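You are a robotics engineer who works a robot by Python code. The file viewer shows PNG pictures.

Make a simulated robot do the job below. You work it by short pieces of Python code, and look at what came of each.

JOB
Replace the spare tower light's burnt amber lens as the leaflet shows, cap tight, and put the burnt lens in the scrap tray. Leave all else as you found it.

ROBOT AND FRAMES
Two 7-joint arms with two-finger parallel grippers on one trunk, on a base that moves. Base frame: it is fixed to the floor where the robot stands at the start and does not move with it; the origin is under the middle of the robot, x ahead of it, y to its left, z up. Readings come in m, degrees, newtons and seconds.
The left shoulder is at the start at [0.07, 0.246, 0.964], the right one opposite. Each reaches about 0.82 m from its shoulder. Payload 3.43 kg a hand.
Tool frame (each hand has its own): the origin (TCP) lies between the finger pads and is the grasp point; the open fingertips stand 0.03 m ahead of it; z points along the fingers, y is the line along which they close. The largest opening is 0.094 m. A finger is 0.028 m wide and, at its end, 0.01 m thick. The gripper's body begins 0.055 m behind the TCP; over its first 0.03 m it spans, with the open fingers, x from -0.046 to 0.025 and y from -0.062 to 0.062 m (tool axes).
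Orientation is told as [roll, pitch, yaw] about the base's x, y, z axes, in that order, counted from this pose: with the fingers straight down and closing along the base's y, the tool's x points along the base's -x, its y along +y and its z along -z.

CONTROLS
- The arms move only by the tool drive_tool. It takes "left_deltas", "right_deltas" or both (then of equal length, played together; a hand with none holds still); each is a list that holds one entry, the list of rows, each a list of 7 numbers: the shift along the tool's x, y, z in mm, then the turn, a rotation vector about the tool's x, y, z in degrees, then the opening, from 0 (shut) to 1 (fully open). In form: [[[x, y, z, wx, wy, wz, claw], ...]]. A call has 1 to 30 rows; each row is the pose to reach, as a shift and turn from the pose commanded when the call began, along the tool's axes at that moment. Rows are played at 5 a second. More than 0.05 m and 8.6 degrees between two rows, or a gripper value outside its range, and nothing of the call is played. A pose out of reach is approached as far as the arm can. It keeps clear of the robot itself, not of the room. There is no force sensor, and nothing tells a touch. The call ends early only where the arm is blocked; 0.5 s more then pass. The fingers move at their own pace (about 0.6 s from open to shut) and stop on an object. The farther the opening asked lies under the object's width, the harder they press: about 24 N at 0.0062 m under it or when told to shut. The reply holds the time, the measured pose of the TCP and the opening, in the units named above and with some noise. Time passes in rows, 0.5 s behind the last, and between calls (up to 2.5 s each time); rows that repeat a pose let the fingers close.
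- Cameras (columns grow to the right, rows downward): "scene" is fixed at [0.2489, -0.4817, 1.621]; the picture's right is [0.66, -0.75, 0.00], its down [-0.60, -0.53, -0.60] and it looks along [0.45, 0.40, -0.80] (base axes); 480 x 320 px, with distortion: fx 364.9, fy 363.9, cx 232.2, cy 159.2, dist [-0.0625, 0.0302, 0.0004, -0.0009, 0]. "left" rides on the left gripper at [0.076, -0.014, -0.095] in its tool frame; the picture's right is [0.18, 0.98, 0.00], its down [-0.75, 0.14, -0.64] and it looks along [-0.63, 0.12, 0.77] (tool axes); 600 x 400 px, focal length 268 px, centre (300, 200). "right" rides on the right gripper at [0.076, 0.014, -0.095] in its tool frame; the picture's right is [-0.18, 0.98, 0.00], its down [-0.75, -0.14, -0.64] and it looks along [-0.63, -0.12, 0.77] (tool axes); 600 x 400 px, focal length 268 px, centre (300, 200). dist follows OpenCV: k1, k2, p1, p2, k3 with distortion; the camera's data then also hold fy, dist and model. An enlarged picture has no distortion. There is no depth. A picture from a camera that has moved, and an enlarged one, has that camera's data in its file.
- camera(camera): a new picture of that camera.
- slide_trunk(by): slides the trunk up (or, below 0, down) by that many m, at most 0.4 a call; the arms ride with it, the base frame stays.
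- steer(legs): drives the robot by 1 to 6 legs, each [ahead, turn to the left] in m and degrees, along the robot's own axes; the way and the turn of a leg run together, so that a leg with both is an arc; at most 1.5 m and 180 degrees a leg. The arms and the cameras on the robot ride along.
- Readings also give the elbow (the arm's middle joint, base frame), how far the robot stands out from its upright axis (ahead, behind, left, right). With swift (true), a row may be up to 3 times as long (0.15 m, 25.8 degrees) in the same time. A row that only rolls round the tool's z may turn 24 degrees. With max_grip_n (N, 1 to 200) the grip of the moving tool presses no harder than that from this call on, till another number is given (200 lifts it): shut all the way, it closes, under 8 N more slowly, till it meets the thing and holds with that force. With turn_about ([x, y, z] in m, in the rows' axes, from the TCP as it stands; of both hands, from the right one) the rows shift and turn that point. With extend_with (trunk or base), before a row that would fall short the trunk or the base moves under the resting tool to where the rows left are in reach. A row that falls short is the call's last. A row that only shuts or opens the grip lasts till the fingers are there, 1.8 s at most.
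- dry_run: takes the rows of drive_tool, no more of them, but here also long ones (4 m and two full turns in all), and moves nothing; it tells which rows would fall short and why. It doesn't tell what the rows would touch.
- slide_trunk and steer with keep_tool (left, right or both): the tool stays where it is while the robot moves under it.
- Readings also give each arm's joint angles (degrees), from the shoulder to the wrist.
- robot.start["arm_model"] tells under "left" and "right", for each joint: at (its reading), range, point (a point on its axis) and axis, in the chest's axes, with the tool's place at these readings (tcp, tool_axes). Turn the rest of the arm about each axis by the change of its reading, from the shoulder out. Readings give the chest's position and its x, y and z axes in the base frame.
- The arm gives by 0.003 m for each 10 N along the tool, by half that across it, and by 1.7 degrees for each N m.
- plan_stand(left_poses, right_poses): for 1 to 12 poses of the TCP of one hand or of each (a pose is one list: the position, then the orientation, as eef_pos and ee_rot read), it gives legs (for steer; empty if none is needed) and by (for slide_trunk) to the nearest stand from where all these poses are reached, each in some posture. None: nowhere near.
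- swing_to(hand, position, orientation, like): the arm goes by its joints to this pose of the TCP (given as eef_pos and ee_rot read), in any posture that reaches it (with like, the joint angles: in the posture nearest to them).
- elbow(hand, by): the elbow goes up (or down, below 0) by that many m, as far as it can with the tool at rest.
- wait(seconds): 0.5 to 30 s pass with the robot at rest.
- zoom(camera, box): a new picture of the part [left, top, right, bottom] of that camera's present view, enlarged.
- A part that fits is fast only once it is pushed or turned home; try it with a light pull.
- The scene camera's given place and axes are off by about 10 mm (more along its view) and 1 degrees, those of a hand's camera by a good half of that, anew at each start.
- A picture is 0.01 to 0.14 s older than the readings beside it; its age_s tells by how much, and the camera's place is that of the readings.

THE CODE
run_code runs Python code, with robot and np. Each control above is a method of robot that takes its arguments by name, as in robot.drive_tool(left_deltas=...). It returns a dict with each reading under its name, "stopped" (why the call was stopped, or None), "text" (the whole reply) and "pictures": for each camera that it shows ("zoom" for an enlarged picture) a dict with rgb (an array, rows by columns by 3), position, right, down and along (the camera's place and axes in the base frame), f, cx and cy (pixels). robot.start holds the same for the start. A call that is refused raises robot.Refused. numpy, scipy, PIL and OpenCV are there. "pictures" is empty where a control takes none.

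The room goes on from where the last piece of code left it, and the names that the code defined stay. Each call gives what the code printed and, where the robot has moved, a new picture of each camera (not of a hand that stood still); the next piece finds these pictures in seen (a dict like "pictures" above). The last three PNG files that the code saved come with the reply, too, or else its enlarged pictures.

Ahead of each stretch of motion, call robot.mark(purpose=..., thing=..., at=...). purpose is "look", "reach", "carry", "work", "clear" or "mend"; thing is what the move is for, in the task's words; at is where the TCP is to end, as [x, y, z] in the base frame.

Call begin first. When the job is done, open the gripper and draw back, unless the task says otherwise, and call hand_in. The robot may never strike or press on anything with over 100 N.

Request:
begin()

```text
The code runs in /workdir/runs/start0.
time_s: 0.0
left_eef_pos: [0.5657, 0.2041, 1.1467]
left_ee_rot: [0.0, -0.1, 0.1]
left_gripper_width: 0.0941
left_joint angles: [139.9, 1.1, 21.0, 25.9, 49.8, -154.3, 74.4]
left_elbow: [0.2772, 0.2377, 1.1655]
right_eef_pos: [0.381, -0.1862, 1.1521]
right_ee_rot: [0.1, 0.0, 0.1]
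right_gripper_width: 0.0941
right_joint angles: [169.6, 31.3, 49.0, 87.4, 22.6, -137.7, 92.9]
right_elbow: [0.1371, -0.378, 1.2169]
trunk travel left (down, up): [-0.544, 0.296]
robot x, y, heading: [-0.0, 0.002, -0.2]
stands out: [0.62, 0.272, 0.309, 0.458]
chest position: [0.0002, -0.0008, 0.9639]
chest axes: [[1.0, 0.0, -0.0001], [0.0, 1.0, 0.0], [0.0001, 0.0, 1.0]]
at 0 s; pictures: scene, right, left
```

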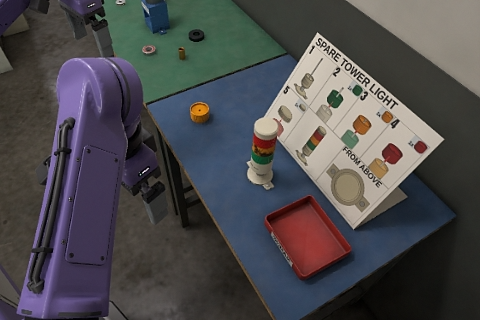

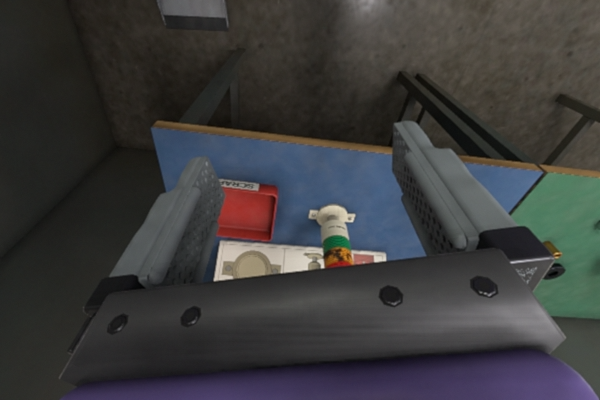

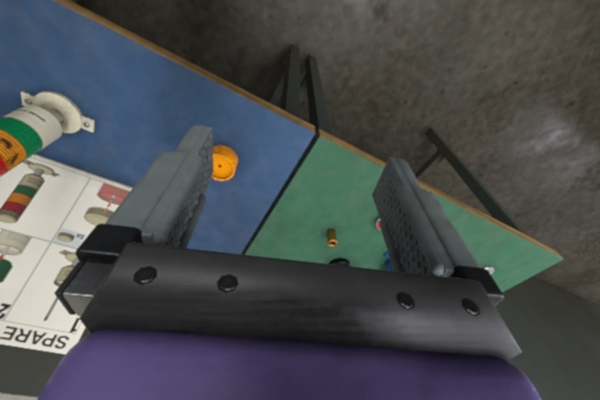

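```python
from PIL import Image
import json
def save(p,name): Image.fromarray(np.asarray(p['rgb']).astype(np.uint8)).save(name)
print(robot.start.keys())
for k,v in robot.start['pictures'].items():
    print(k,{a:(b if a!='rgb' else b.shape) for a,b in v.items()})
print(robot.start['arm_model'])
r=robot.zoom(camera='scene',box=[260,25,450,235]); save(r['pictures']['zoom'],'a.png'); print(r['text'])
r=robot.zoom(camera='scene',box=[225,110,305,200]); save(r['pictures']['zoom'],'b.png')
r=robot.zoom(camera='scene',box=[170,85,230,135]); save(r['pictures']['zoom'],'c.png')
```

```text
dict_keys(['stopped', 'text', 'time_s', 'left_eef_pos', 'left_ee_rot', 'left_gripper_width', 'left_joint angles', 'left_elbow', 'right_eef_pos', 'right_ee_rot', 'right_gripper_width', 'right_joint angles', 'right_elbow', 'trunk travel left (down, up)', 'robot x, y, heading', 'stands out', 'chest position', 'chest axes', 'pictures', 'arm_model'])
scene {'position': array([ 0.2489, -0.4817,  1.621 ]), 'right': array([ 0.6639, -0.7478,  0.    ]), 'down': array([-0.5977, -0.5306, -0.6011]), 'along': array([ 0.4495,  0.399 , -0.7992]), 'f': 364.9, 'cx': 232.2, 'cy': 159.2, 'fy': 363.9, 'dist': array([-0.0625,  0.0302,  0.0004, -0.0009,  0.    ]), 'model': 'radial', 'age_s': 0.05, 'rgb': (320, 480, 3)}
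right {'position': array([ 0.3042, -0.1726,  1.2443]), 'right': array([0.1817, 0.9833, 0.0019]), 'down': array([ 0.7531, -0.1404,  0.6428]), 'along': array([ 0.6324, -0.1153, -0.766 ]), 'f': 268.4, 'cx': 300.0, 'cy': 200.0, 'age_s': 0.023, 'rgb': (400, 600, 3)}
left {'position': array([0.4893, 0.1904, 1.241 ]), 'right': array([-1.820e-01,  9.833e-01, -2.000e-04]), 'down': array([0.7535, 0.1396, 0.6425]), 'along': array([ 0.6318,  0.1168, -0.7663]), 'f': 268.4, 'cx': 300.0, 'cy': 200.0, 'age_s': 0.04, 'rgb': (400, 600, 3)}
{'left': {'at': [139.9, 1.06, 20.98, 25.95, 49.8, -154.31, 74.35], 'range': [[-66.0, 170.0], [-23.0, 147.0], [-147.0, 147.0], [2.0, 144.0], [-164.0, 164.0], [-164.0, 164.0], [-172.0, 172.0]], 'point': [[0.0699, 0.1771, 0.0001], [0.0699, 0.2463, 0.0001], [0.1258, 0.2479, 0.0665], [0.2776, 0.241, 0.2039], [0.3624, 0.2358, 0.2754], [0.5656, 0.204, 0.3725], [0.5657, 0.204, 0.3175]], 'axis': [[0.0, -1.0, 0.0], [-0.765, 0.0, 0.644], [-0.6439, -0.0185, -0.7649], [0.2629, 0.9335, -0.2438], [-0.8934, 0.1401, -0.4269], [-0.8348, -0.2333, 0.4987], [-0.0016, -0.0004, 1.0]], 'slides': [False, False, False, False, False, False, False], 'tcp': [0.5659, 0.2041, 0.1825], 'tool_axes': [[-1.0, 0.0005, -0.0016], [0.0005, 1.0, 0.0004], [0.0016, 0.0004, -1.0]]}, 'right': {'at': [169.6, 31.31, 49.05, 87.4, 22.59, -137.67, 92.86], 'range': [[-66.0, 170.0], [-23.0, 147.0], [-147.0, 147.0], [2.0, 144.0], [-164.0, 164.0], [-164.0, 164.0], [-172.0, 172.0]], 'point': [[0.0699, -0.177, 0.0001], [0.0699, -0.2462, 0.0001], [0.0833, -0.2914, 0.0731], [0.1357, -0.3775, 0.2514], [0.2166, -0.3273, 0.3086], [0.3807, -0.1861, 0.3781], [0.3808, -0.186, 0.3231]], 'axis': [[0.0, -1.0, 0.0], [0.9836, 0.0, -0.1804], [0.1541, -0.5196, 0.8404], [-0.6814, 0.56, 0.4712], [0.7218, 0.621, 0.3056], [0.8654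, 0.0452, -0.4991], [0.0012, 0.0009, -1.0]], 'slides': [False, False, False, False, False, False, False], 'tcp': [0.381, -0.1859, 0.1881], 'tool_axes': [[-1.0, -0.0017, -0.0012], [-0.0017, 1.0, 0.0009], [0.0012, 0.0009, -1.0]]}}
1.48 times; it has an f, cx and cy of its own
at 0 s; pictures: a.png, b.png, c.png
```

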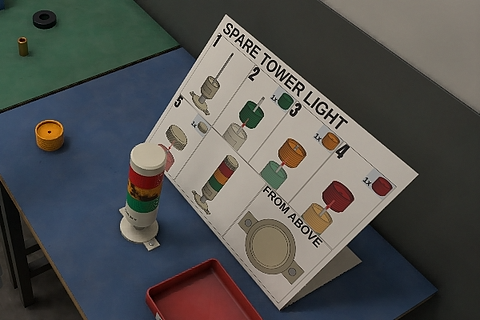

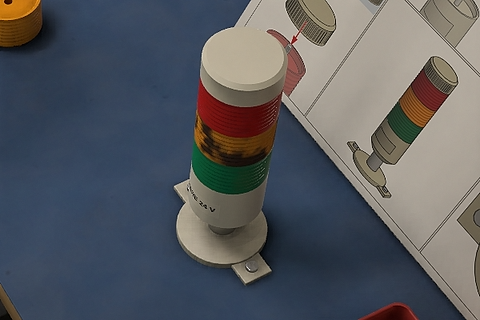

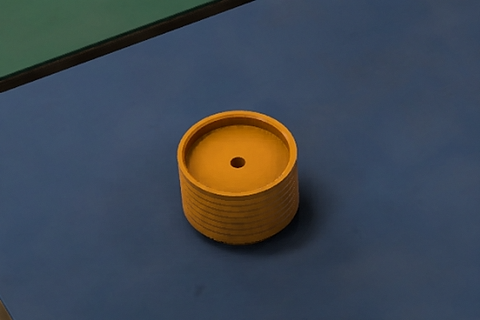

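```python
def Z(cam,box,name,up=2):
    r=robot.zoom(camera=cam,box=box); p=r['pictures']['zoom']
    im=Image.fromarray(np.asarray(p['rgb']).astype(np.uint8))
    if up!=1: im=im.resize((im.width*up,im.height*up),Image.LANCZOS)
    im.save(name); return p
Z('scene',[285,45,375,130],'a.png')
Z('scene',[335,100,435,185],'b.png')
Z('scene',[265,95,345,175],'c.png')
```

```text
at 0 s; pictures: a.png, b.png, c.png
```

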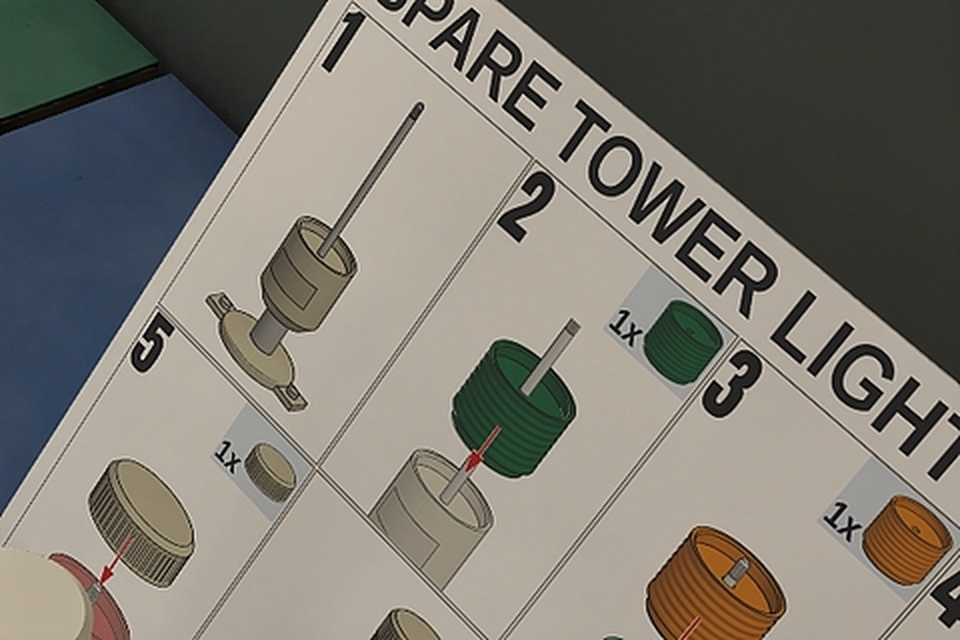

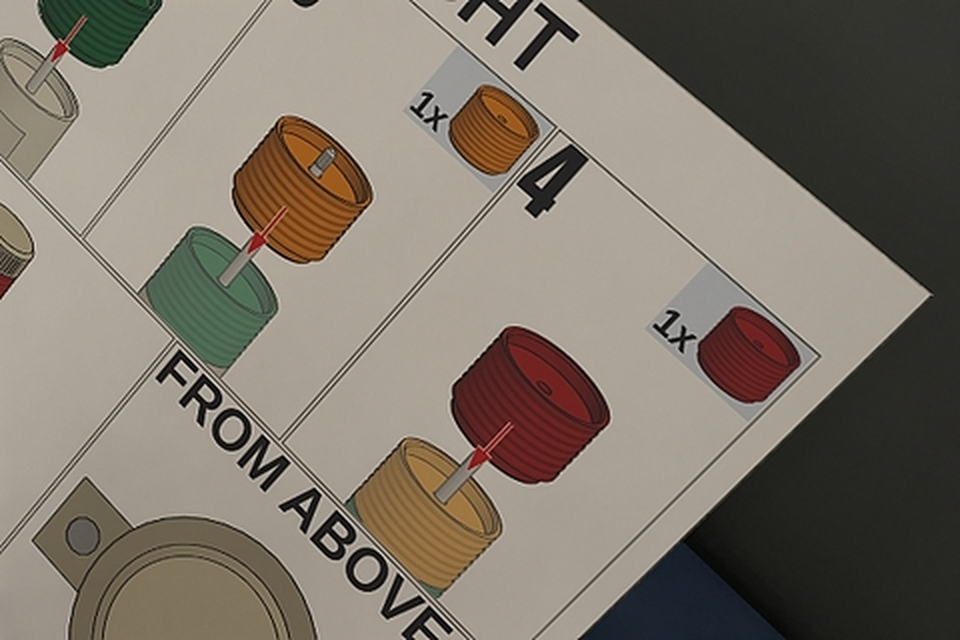

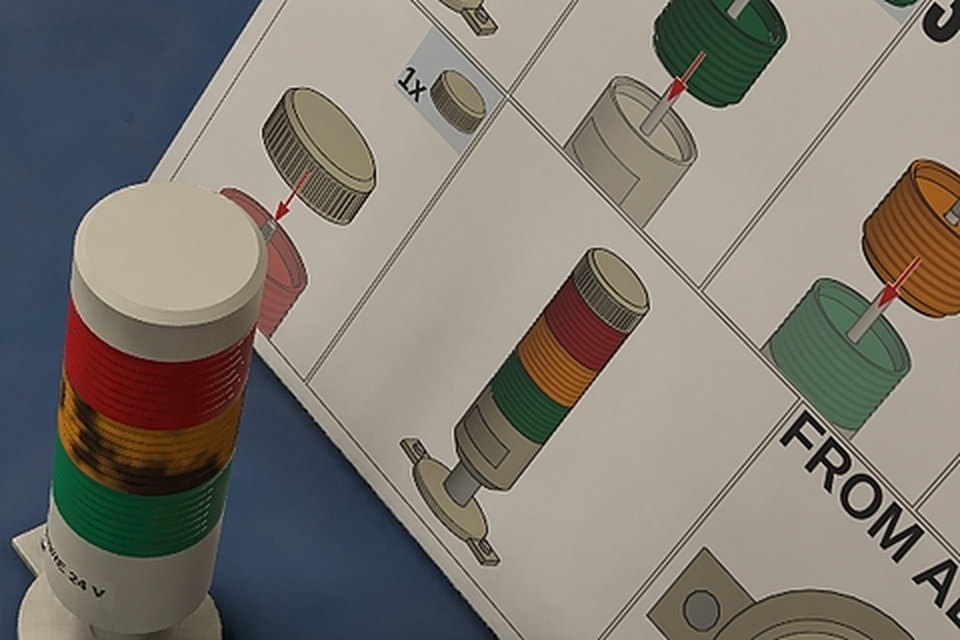

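```python
P={}
P['r1']=Z('right',[285,190,385,275],'a.png')
P['l1']=Z('left',[0,75,120,185],'b.png')
P['l2']=Z('left',[190,130,260,195],'c.png')
for k in P: print(k,{a:(b if a!='rgb' else b.shape) for a,b in P[k].items()})
```

```text
r1 {'position': array([ 0.3042, -0.1726,  1.2443]), 'right': array([0.1817, 0.9833, 0.0019]), 'down': array([ 0.7531, -0.1404,  0.6428]), 'along': array([ 0.6324, -0.1153, -0.766 ]), 'f': 1263.1, 'cx': 135.3, 'cy': 47.1, 'age_s': 0.023, 'rgb': (400, 600, 3)}
l1 {'position': array([0.4893, 0.1904, 1.241 ]), 'right': array([-1.820e-01,  9.833e-01, -2.000e-04]), 'down': array([0.7535, 0.1396, 0.6425]), 'along': array([ 0.6318,  0.1168, -0.7663]), 'f': 976.0, 'cx': 1090.9, 'cy': 454.5, 'age_s': 0.04, 'rgb': (400, 600, 3)}
l2 {'position': array([0.4893, 0.1904, 1.241 ]), 'right': array([-1.820e-01,  9.833e-01, -2.000e-04]), 'down': array([0.7535, 0.1396, 0.6425]), 'along': array([ 0.6318,  0.1168, -0.7663]), 'f': 1651.7, 'cx': 761.5, 'cy': 430.8, 'age_s': 0.04, 'rgb': (400, 600, 3)}
at 0 s; pictures: a.png, b.png, c.png
```

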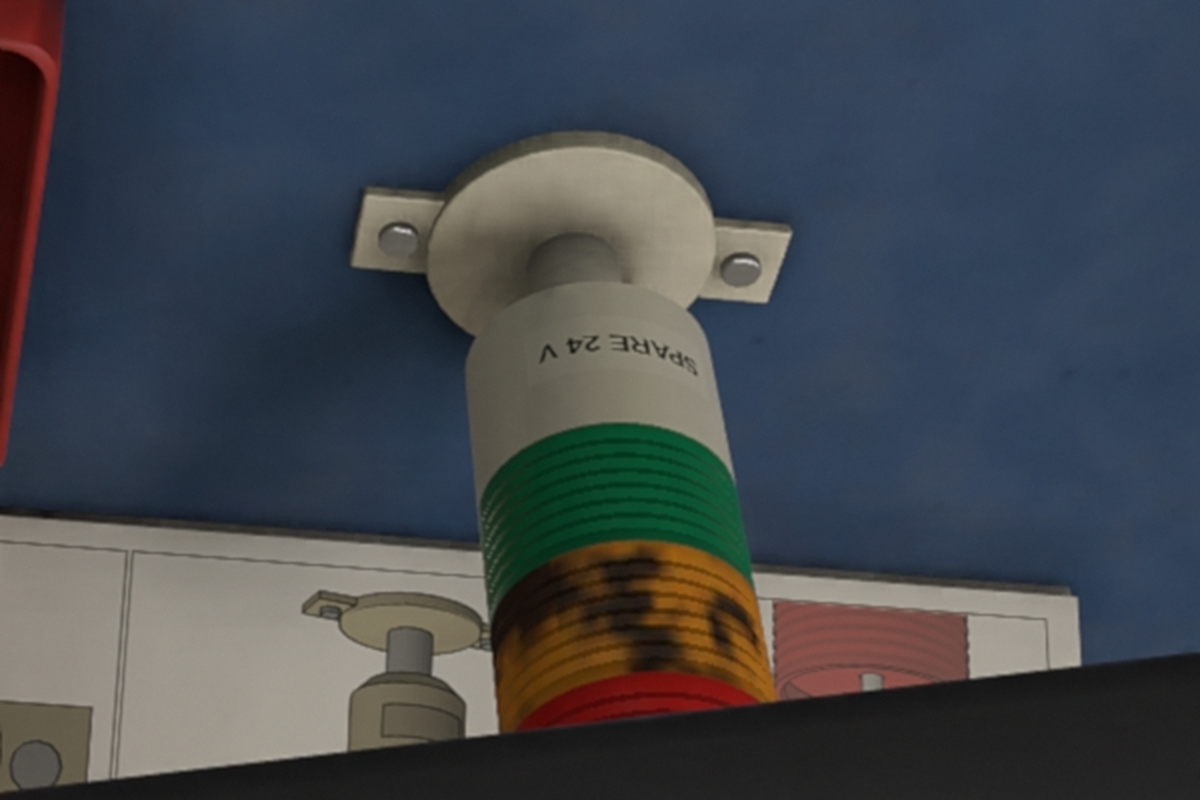

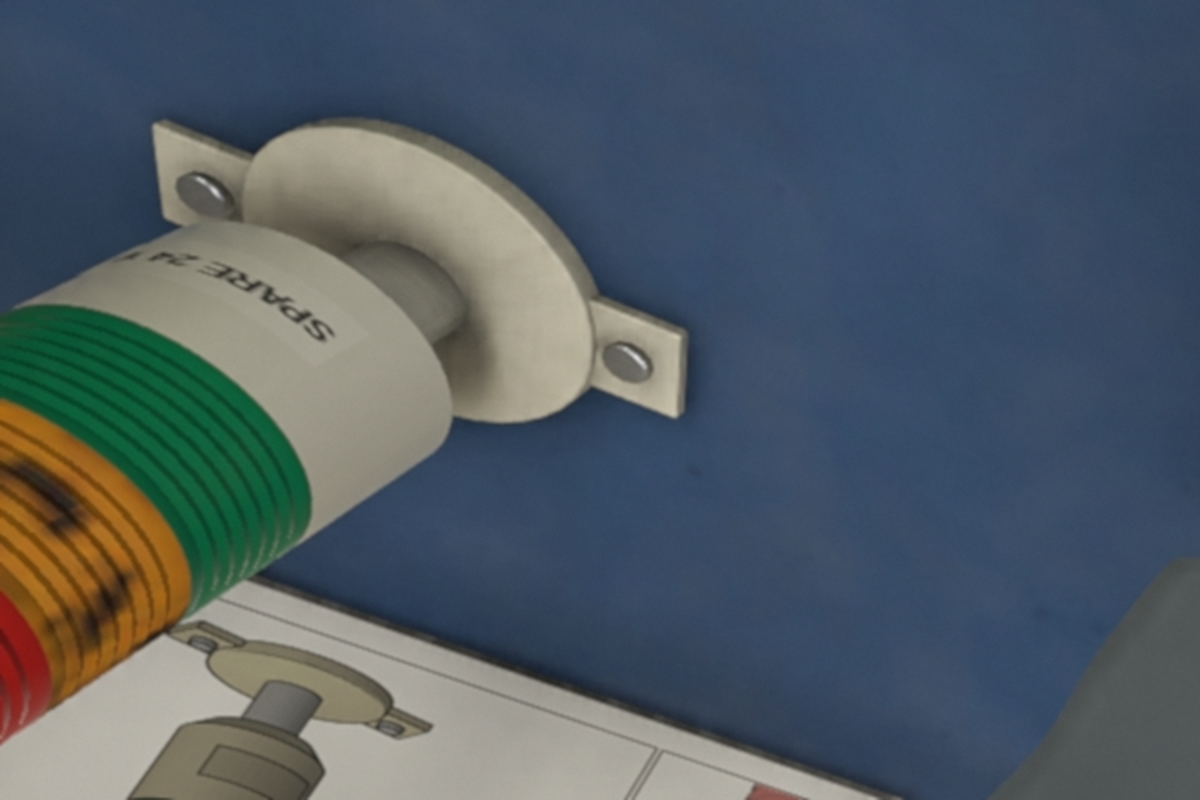

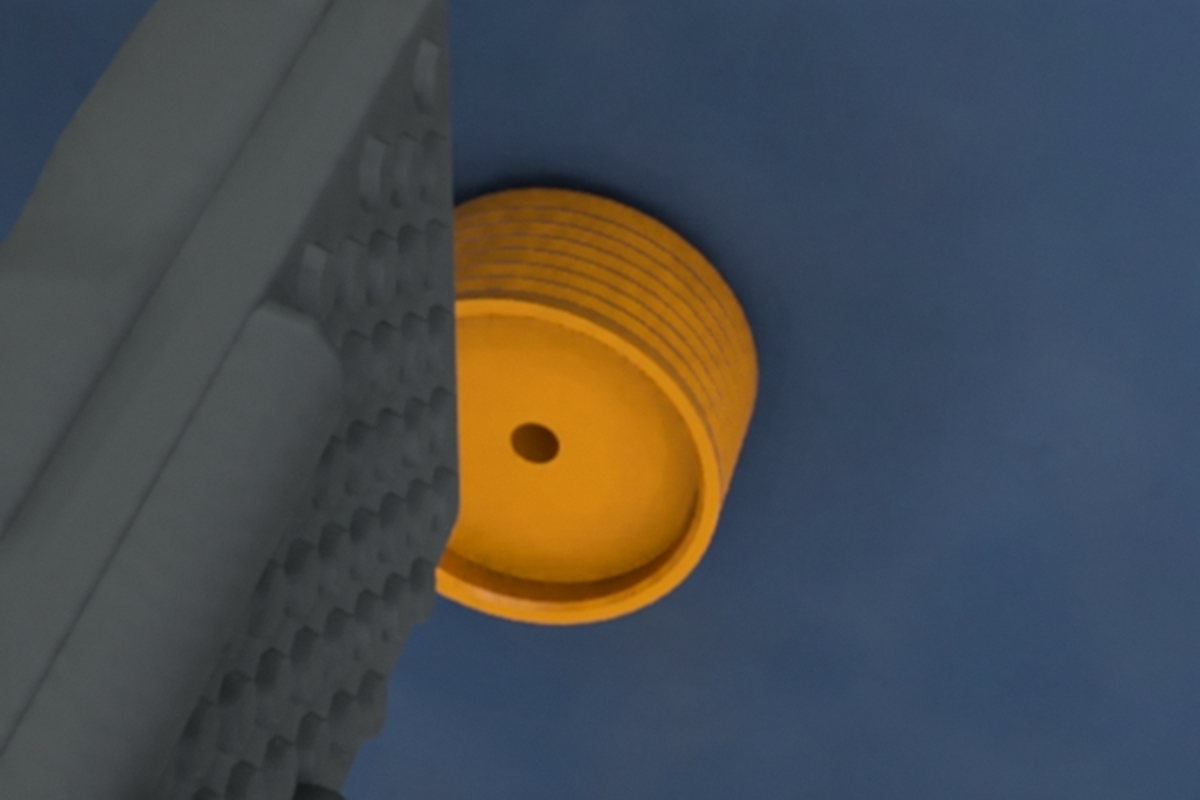

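```python
P['s1']=Z('scene',[222,112,306,196],'a.png',3)
P['s2']=Z('scene',[170,85,230,135],'b.png',2)
P['s3']=Z('scene',[250,185,370,290],'c.png',2)
def ray(p,u,v,up=1):
    u=(u+0.5)/up-0.5; v=(v+0.5)/up-0.5
    x=(u-p['cx'])/p['f']; y=(v-p['cy'])/p.get('fy',p['f'])
    if 'dist' in p and p['dist'] is not None:
        import cv2
        K=np.array([[p['f'],0,p['cx']],[0,p['fy'],p['cy']],[0,0,1.]])
        x,y=cv2.undistortPoints(np.array([[[u,v]]],float),K,np.array(p['dist']))[0,0]
    d=np.array(p['along'])+x*np.array(p['right'])+y*np.array(p['down'])
    return np.array(p['position'],float),d/np.linalg.norm(d)
def tri(rs):
    A=np.zeros((3,3));b=np.zeros(3)
    for o,d in rs:
        M=np.eye(3)-np.outer(d,d);A+=M;b+=M@o
    X=np.linalg.solve(A,b)
    return X,[round(float(np.linalg.norm(np.cross(X-o,d))),4) for o,d in rs]
def onz(r,z):
    o,d=r; return o+d*(z-o[2])/d[2]
def proj(p,X,up=1):
    d=np.asarray(X)-p['position']; z=d@p['along']
    u=p['cx']+p['f']*(d@p['right'])/z; v=p['cy']+p.get('fy',p['f'])*(d@p['down'])/z
    return (u+.5)*up-.5,(v+.5)*up-.5
print(tri([ray(P['r1'],398,239,2),ray(P['l1'],204,194,2)]))
print(tri([ray(P['r1'],741,270,2),ray(P['l1'],627,362,2)]))
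for k in ['s1','s2','s3']: print(k,{a:(b if a!='rgb' else b.shape) for a,b in P[k].items()})
```

```text
(array([ 0.72552598, -0.21866535,  0.79859825]), [0.0022, 0.0022])
(array([ 0.7510369 , -0.13748592,  0.7988929 ]), [0.0023, 0.0023])
s1 {'position': array([ 0.2489, -0.4817,  1.621 ]), 'right': array([ 0.6639, -0.7478,  0.    ]), 'down': array([-0.5977, -0.5306, -0.6011]), 'along': array([ 0.4495,  0.399 , -0.7992]), 'f': 1381.6, 'cx': 118.9, 'cy': 179.7, 'age_s': 0.05, 'rgb': (320, 480, 3)}
s2 {'position': array([ 0.2489, -0.4817,  1.621 ]), 'right': array([ 0.6639, -0.7478,  0.    ]), 'down': array([-0.5977, -0.5306, -0.6011]), 'along': array([ 0.4495,  0.399 , -0.7992]), 'f': 2316.0, 'cx': 445.2, 'cy': 474.1, 'age_s': 0.05, 'rgb': (320, 480, 3)}
s3 {'position': array([ 0.2489, -0.4817,  1.621 ]), 'right': array([ 0.6639, -0.7478,  0.    ]), 'down': array([-0.5977, -0.5306, -0.6011]), 'along': array([ 0.4495,  0.399 , -0.7992]), 'f': 1087.6, 'cx': 4.6, 'cy': -77.1, 'age_s': 0.05, 'rgb': (320, 480, 3)}
at 0 s; pictures: a.png, b.png, c.png
```

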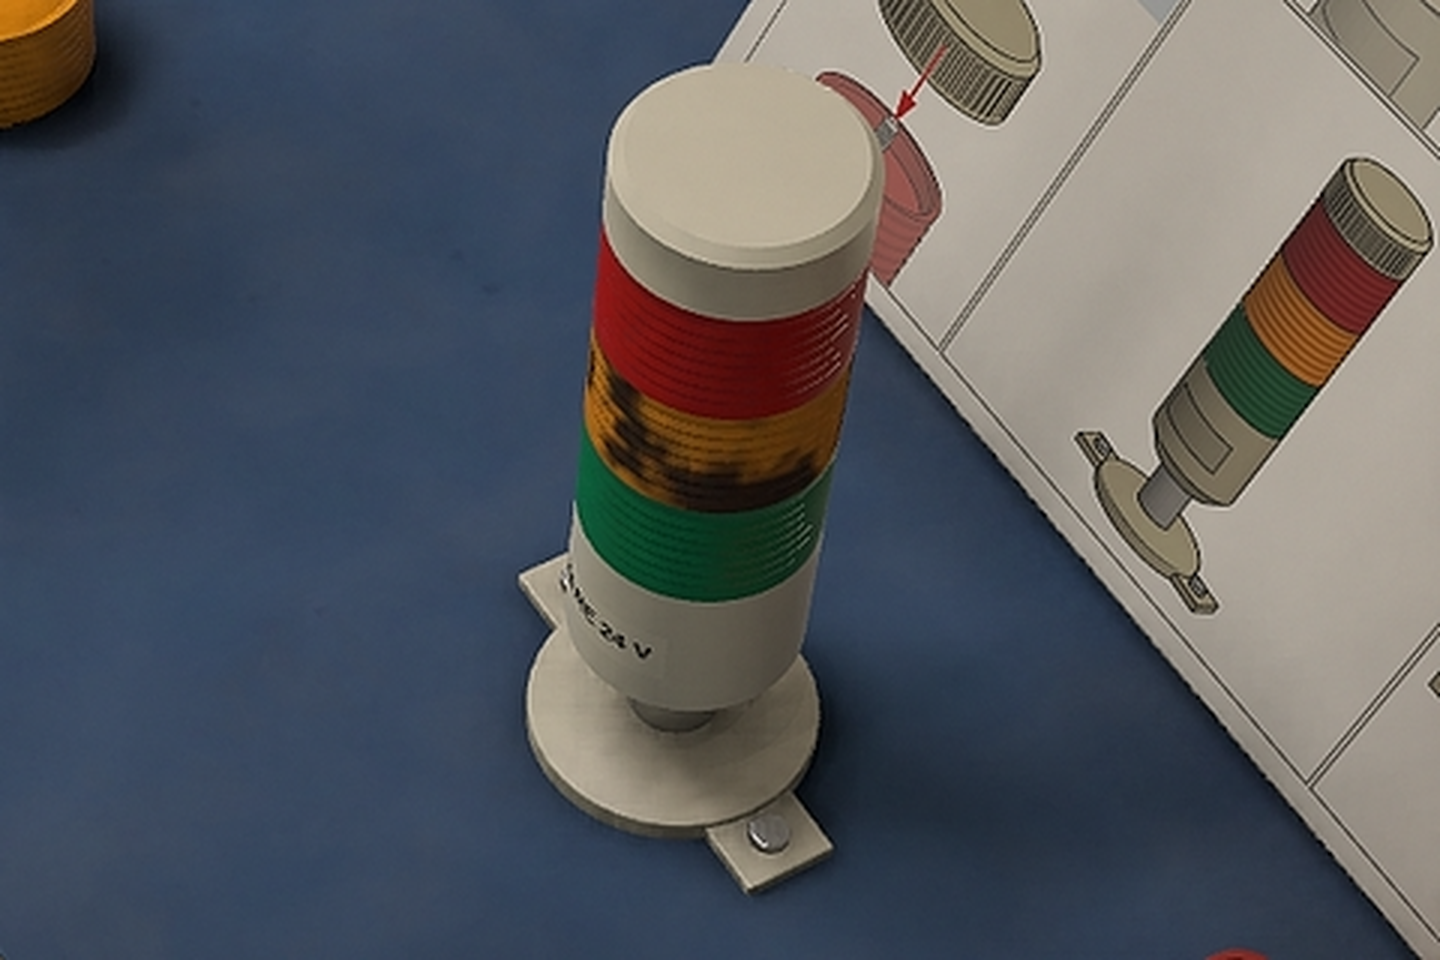

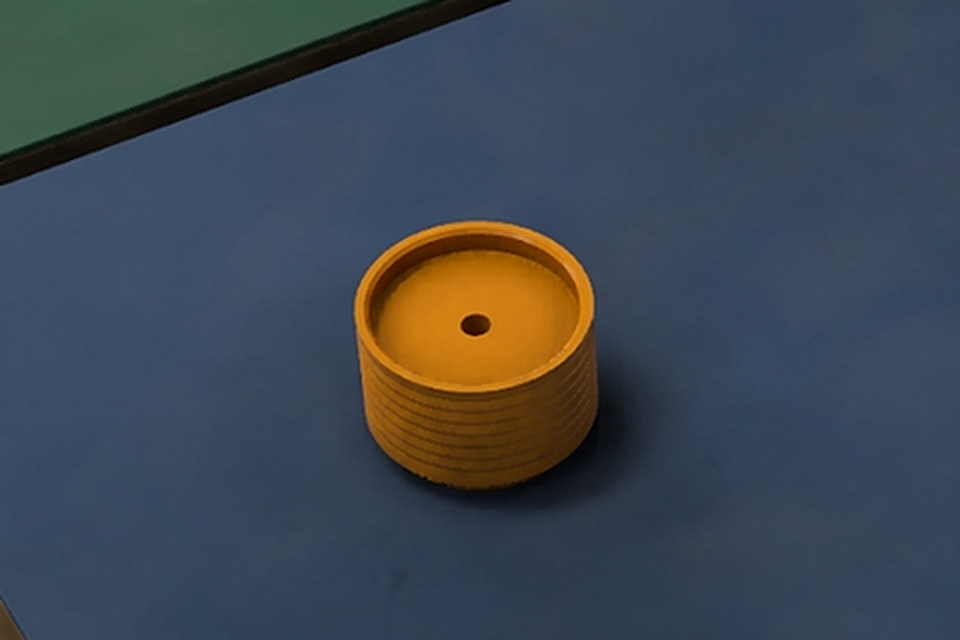

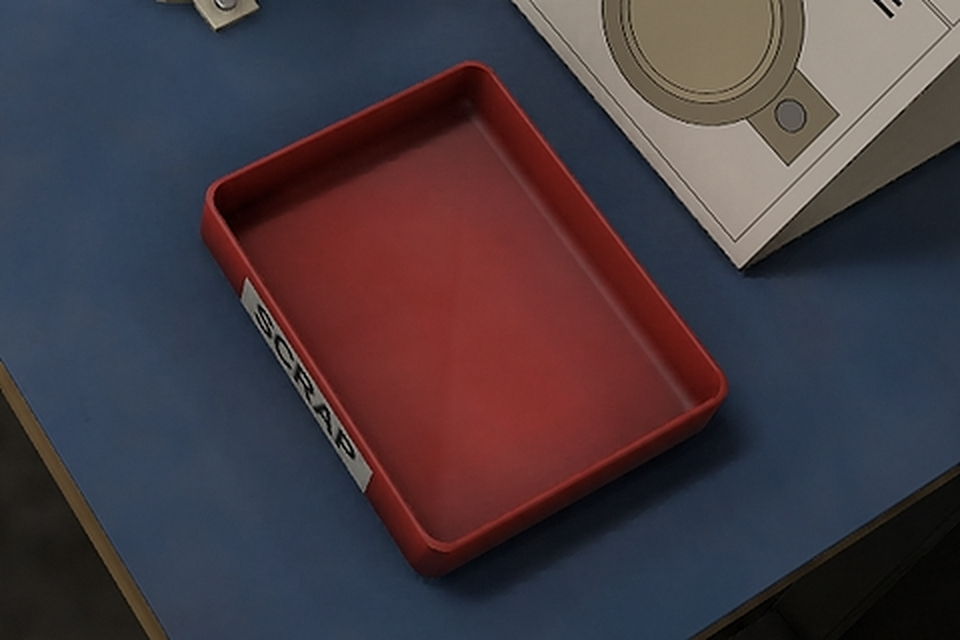

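```python
np.set_printoptions(precision=4,suppress=True)
print('bolt R',tri([ray(P['r1'],398,239,2),ray(P['l1'],204,194,2),ray(P['s1'],769,831,3)]))
print('bolt R r/s',tri([ray(P['r1'],398,239,2),ray(P['s1'],769,831,3)]))
print('bolt R l/s',tri([ray(P['l1'],204,194,2),ray(P['s1'],769,831,3)]))
print('tab corner',tri([ray(P['r1'],366,188,2),ray(P['l1'],153,126,2),ray(P['s1'],751,887,3)]))
print('tab corner L',tri([ray(P['r1'],792,232,2),ray(P['l1'],683,335,2),ray(P['s1'],519,574,3)]))
print('lens hole',tri([ray(P['l2'],535,443,2),ray(P['s2'],475,324,2)]))
zt=0.793
S=robot.start['pictures']['scene']
for n,uv in dict(tFL=(147,105),tFR=(275,319),tBR=(456,214),tBL=(290,54),leafBL=(256,125),leafBR=(354,229),leafback=(408,197)).items():
    print(n,onz(ray(S,*uv),zt))
for uv in [(205,190),(478,58),(730,388),(432,553)]:
    print('tray',onz(ray(P['s3'],*uv,2),zt+0.025))
# cap top centre
o,d=ray(P['s1'],742,155,3)
for z in [0.95,0.96,0.97,0.98,0.99,1.0]: print(z,onz((o,d),z))
print('foot centre',onz(ray(P['s1'],674,708,3),0.80))
```

```text
bolt R (array([ 0.7124, -0.2093,  0.8109]), [0.0073, 0.0082, 0.0086])
bolt R r/s (array([ 0.6906, -0.2136,  0.8342]), [0.0011, 0.0011])
bolt R l/s (array([ 0.7121, -0.2043,  0.8126]), [0.0072, 0.0072])
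tab corner (array([ 0.6987, -0.215 ,  0.8083]), [0.0071, 0.0089, 0.0085])
tab corner L (array([ 0.7304, -0.1175,  0.8085]), [0.0076, 0.0071, 0.0079])
lens hole (array([0.7603, 0.0999, 0.8463]), [0.0033, 0.0033])
tFL [0.6964 0.2814 0.793 ]
tFR [ 0.453  -0.4239  0.793 ]
tBR [ 0.9678 -0.6226  0.793 ]
tBL [1.2167 0.0942 0.793 ]
leafBL [ 0.8611 -0.0356  0.793 ]
leafBR [ 0.7532 -0.4417  0.793 ]
leafback [ 0.9317 -0.5034  0.793 ]
tray [ 0.6213 -0.259   0.818 ]
tray [ 0.7491 -0.3072  0.818 ]
tray [ 0.6894 -0.4654  0.818 ]
tray [ 0.5591 -0.4159  0.818 ]
0.95 [ 0.7603 -0.1396  0.95  ]
0.96 [ 0.7527 -0.1447  0.96  ]
0.97 [ 0.7451 -0.1498  0.97  ]
0.98 [ 0.7375 -0.1549  0.98  ]
0.99 [ 0.7299 -0.16    0.99  ]
1.0 [ 0.7222 -0.1651  1.    ]
foot centre [ 0.7234 -0.1623  0.8   ]
at 0 s; pictures: none, as the robot has not moved
```

```python
from scipy.spatial.transform import Rotation as Rot
from scipy.optimize import least_squares
R0=np.diag([-1.,1.,-1.])
def Rof(rpy): return Rot.from_euler('xyz',rpy,degrees=True).as_matrix()@R0
AM=robot.start['arm_model']
def fk(side,q):
    m=AM[side]; R=np.eye(3); t=np.zeros(3); pts=[]
    for i in range(7):
        a=np.array(m['axis'][i]);a=a/np.linalg.norm(a); p=np.array(m['point'][i])
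        pts.append(R@p+t)
        Ri=Rot.from_rotvec(a*np.radians(q[i]-m['at'][i])).as_matrix()
        t=R@(p-Ri@p)+t; R=R@Ri
    return R@np.array(m['tcp'])+t, R@np.array(m['tool_axes']).T, pts
print(onz(ray(robot.start['pictures']['right'],195,30),0.0),onz(ray(robot.start['pictures']['right'],195,30),0.2))
L=[[0.73,-0.17,0.96,0,0,-30],[0.73,-0.17,1.06,0,0,-30],[0.76,0.10,0.84,0,0,-20],[0.665,-0.34,0.845,0,0,-40],[0.67,-0.03,0.84,0,0,-20]]
Rr=[[0.73,-0.17,1.0,0,0,y] for y in (-90,0,90,180)]+[[0.73,-0.17,1.06,0,0,0]]
r=robot.plan_stand(left_poses=L,right_poses=Rr); print(r['text'])
# extra sharp pictures at the start for later calibration
P['r2']=Z('right',[140,110,290,290],'a.png')
P['l3']=Z('left',[270,100,370,170],'b.png')
P['l4']=Z('left',[0,150,150,360],'c.png')
```

```text
[ 0.3936 -0.6083  0.    ] [ 0.3792 -0.5383  0.2   ]
legs: [[0.0, -21.8], [0.4039, 0.0], [0.0, 21.8]]
by: 0.1
at 0 s; pictures: scene, a.png, b.png, c.png
```

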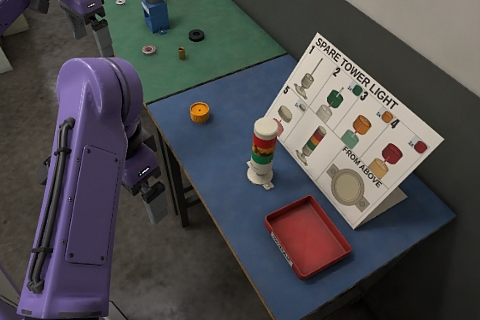

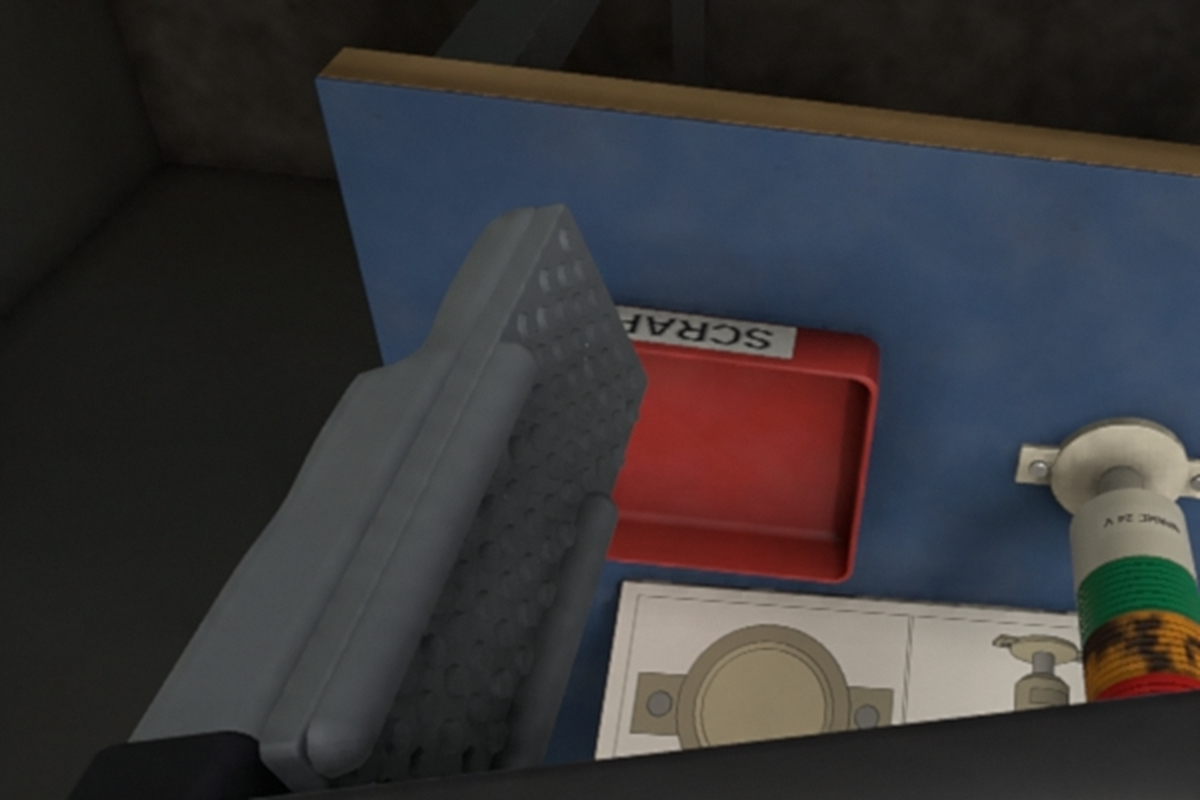

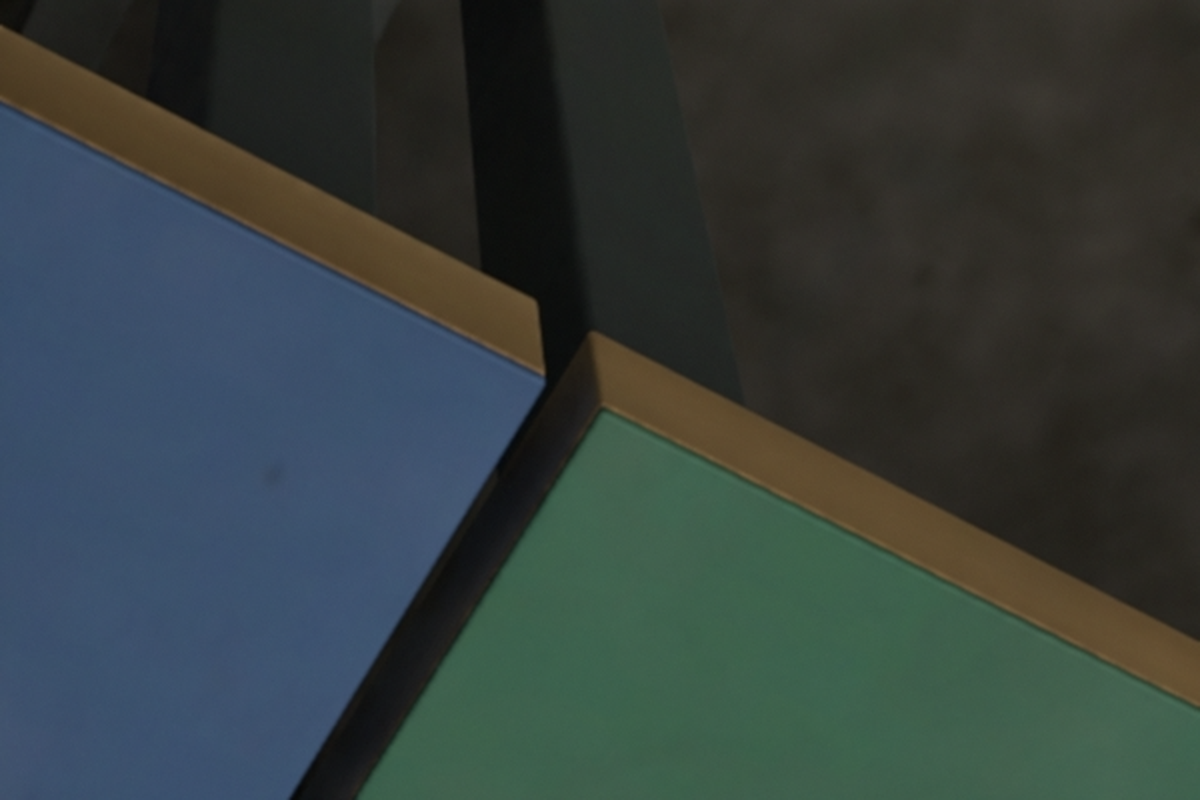

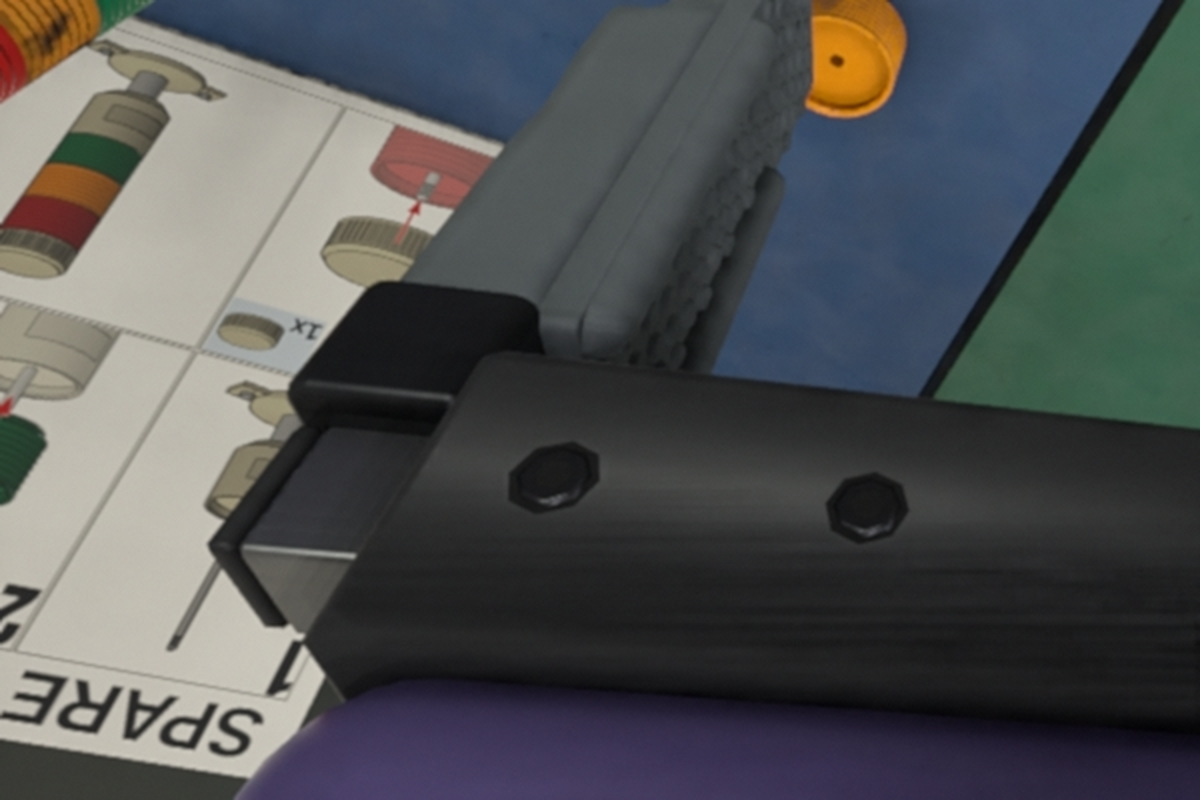

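```python
Z('right',[100,0,300,130],'a.png')
P['s4']=Z('scene',[120,80,180,130],'b.png',2)
P['s5']=Z('scene',[320,150,400,235],'c.png',2)
```

```text
at 0 s; pictures: a.png, b.png, c.png
```

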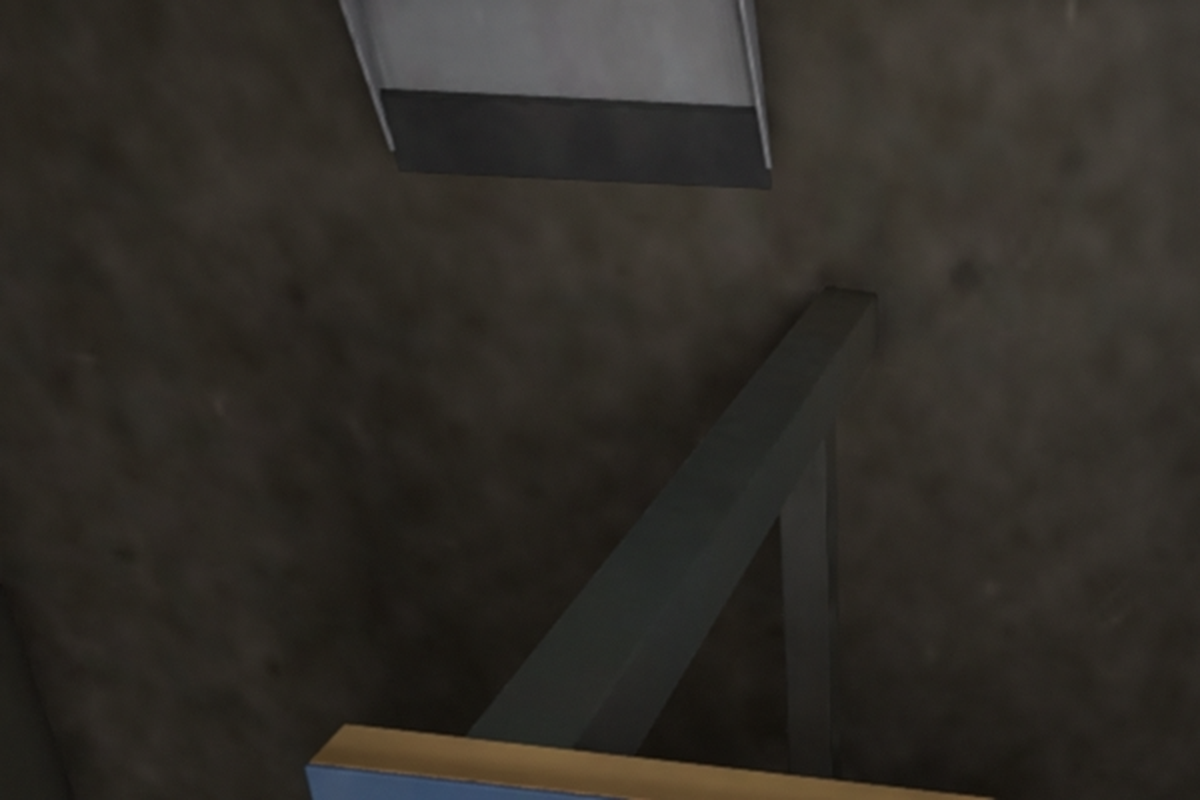

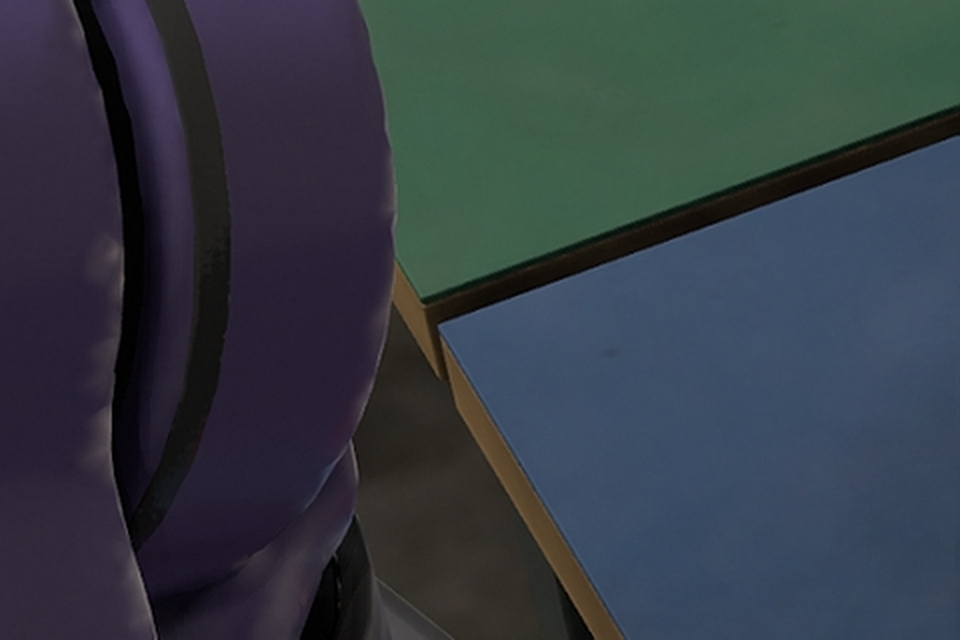

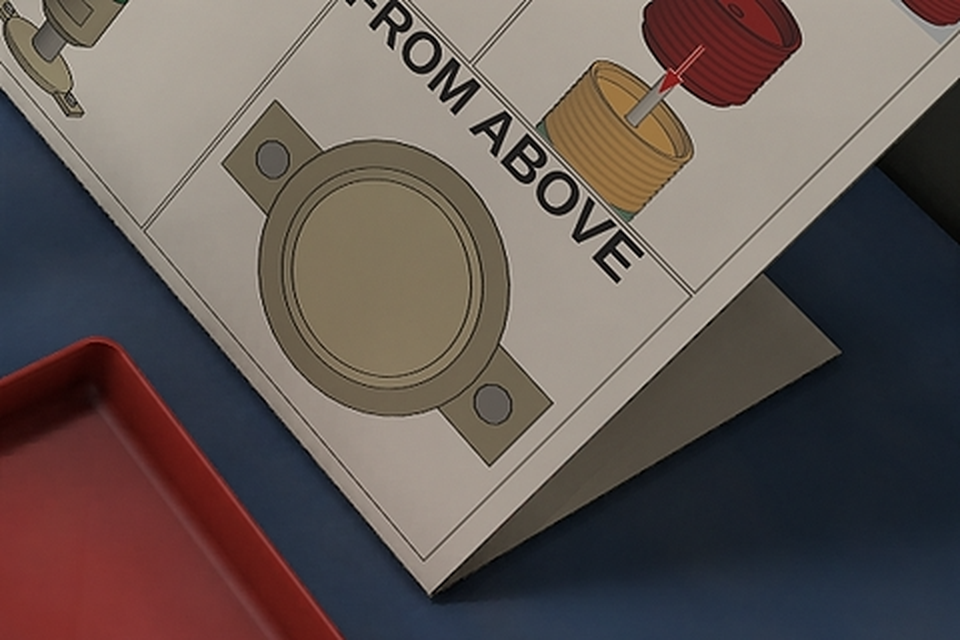

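```python
# observations: (point, camera, picture, u, v, upscale)
OBS=[('boltR','right',P['r1'],398,239,2),('boltR','left',P['l1'],204,194,2),('boltR','scene',P['s1'],769,831,3),
('boltL','right',P['r1'],741,270,2),('boltL','left',P['l1'],627,362,2),
('tabRf','right',P['r1'],364,194,2),('tabRf','left',P['l1'],153,126,2),('tabRf','scene',P['s1'],751,887,3),
('tabRb','right',P['r1'],351,266,2),('tabRb','left',P['l1'],163,217,2),('tabRb','scene',P['s1'],832,846,3),
('tabLf','right',P['r1'],792,232,2),('tabLf','left',P['l1'],683,335,2),('tabLf','scene',P['s1'],519,574,3),
('tabLb','right',P['r1'],768,302,2),('tabLb','left',P['l1'],678,417,2),
('hole','left',P['l2'],535,443,2),('hole','scene',P['s2'],475,324,2),
('tFL','left',P['l3'],545,380,2),('tFL','scene',P['s4'],440,325,2),
('gFR','left',P['l3'],603,408,2),('gFR','scene',P['s4'],425,303,2),
('lfBoltR','right',P['r2'],660,704,2),('lfBoltR','scene',P['s5'],493,404,2),
('lfBoltL','right',P['r1'],36,766,2),('lfBoltL','scene',P['s5'],273,159,2),
('lfA','right',P['r1'],130,550,2),('lfA','scene',P['s5'],144,230,2),
('lfB','left',P['l1'],657,749,2),('lfB','scene',P['s1'],942,352,3),
('lfC','right',P['r2'],637,598,2),('lfC','scene',P['s5'],425,560,2),
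]
def corr(p,c):
    # c: shift (3) and turn (3) in the camera's own axes
    B=np.array([p['right'],p['down'],p['along']]).T
    U,_,Vt=np.linalg.svd(B);B=U@Vt
    B2=B@Rot.from_rotvec(c[3:]).as_matrix()
    q=dict(p); q['position']=np.array(p['position'])+B@c[:3]; q['right'],q['down'],q['along']=B2.T
    return q
CAMS=['scene','left','right']
def BA(OBS,extra=None,verbose=True):
    names=sorted({o[0] for o in OBS})
    X0=[tri([ray(o[2],o[3],o[4],o[5]) for o in OBS if o[0]==n])[0] for n in names]
    sig=np.r_[[.006,.006,.01],[np.radians(.6)]*3,[.0035]*3,[np.radians(.35)]*3,[.0035]*3,[np.radians(.35)]*3]
    def res(x):
        C={c:x[6*i:6*i+6] for i,c in enumerate(CAMS)}
        X={n:x[18+3*i:21+3*i] for i,n in enumerate(names)}
        r=[]
        for n,c,p,u,v,up in OBS:
            q=corr(p,C[c]); a,b=proj(q,X[n],up)
            d=np.linalg.norm(X[n]-q['position']); s=p['f']*up*(0.0003/d+0.0006)
            r+=[(a-u)/s,(b-v)/s]
        if extra: r+=extra(X)
        return np.r_[r,x[:18]/sig]
    s=least_squares(res,np.r_[np.zeros(18),np.ravel(X0)],x_scale=0.001)
    C={c:s.x[6*i:6*i+6] for i,c in enumerate(CAMS)}
    X={n:s.x[18+3*i:21+3*i] for i,n in enumerate(names)}
    cov=np.linalg.inv(s.jac.T@s.jac)
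    if verbose:
        print('cost',s.cost,'max',np.abs(s.fun).max())
        for c in C: print(c,C[c][:3]*1000,np.degrees(C[c][3:]))
        for i,n in enumerate(names): print(n,X[n],np.sqrt(np.diag(cov))[18+3*i:21+3*i])
    return C,X,s
def ex(X): return [(X['tabRf'][2]-X['tabLf'][2])/.0003,(X['tabRb'][2]-X['tabLb'][2])/.0003,(X['tabRb'][2]-X['tabRf'][2])/.0003,(X['boltR'][2]-X['boltL'][2])/.0003,(X['tabRf'][2]-X['tFL'][2]-0.004)/.001,(X['lfA'][2]-X['lfB'][2])/.0005,(X['lfA'][2]-X['lfC'][2])/.0005]
C,X,s=BA(OBS,ex)
pr=corr(robot.start['pictures']['right'],C['right'])
print('dustpan',onz(ray(pr,228,30),0),'leg',onz(ray(pr,240,47),0),onz(ray(pr,402,72),0))
```

```text
cost 5.879078740251584 max 1.8270922067135549
scene [ 5.421  -1.4182  0.2818] [-0.2337  0.597  -1.0963]
left [ 0.4549 -1.7981 -1.2549] [ 0.0804 -0.0008  0.3005]
right [1.1697 0.3355 0.3743] [0.0131 0.1196 0.3371]
boltL [ 0.746  -0.1352  0.8023] [0.0052 0.0033 0.0063]
boltR [ 0.7201 -0.2152  0.8023] [0.005  0.0037 0.0063]
gFR [0.6984 0.2672 0.7948] [0.0051 0.0049 0.0072]
hole [0.7724 0.0959 0.8287] [0.0054 0.0034 0.0061]
lfA [ 0.8136 -0.3024  0.8078] [0.006  0.0045 0.0065]
lfB [ 0.8598 -0.1588  0.8079] [0.0064 0.0037 0.0065]
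lfBoltL [ 0.8357 -0.3301  0.8562] [0.0064 0.0047 0.0063]
lfBoltR [ 0.8018 -0.4363  0.8563] [0.0061 0.0057 0.0062]
lfC [ 0.7685 -0.4471  0.808 ] [0.0057 0.0059 0.0065]
tFL [0.6947 0.257  0.7963] [0.0048 0.0047 0.0065]
tabLb [ 0.7602 -0.1291  0.8003] [0.0053 0.0033 0.0064]
tabLf [ 0.7379 -0.1219  0.8002] [0.0051 0.0033 0.0063]
tabRb [ 0.7284 -0.2283  0.8003] [0.0051 0.0038 0.0064]
tabRf [ 0.7066 -0.2211  0.8002] [0.0048 0.0037 0.0063]
dustpan [ 0.4178 -0.4725  0.    ] leg [ 0.4832 -0.4454  0.    ] [0.7051 0.2122 0.    ]
at 0 s; pictures: none, as the robot has not moved
```

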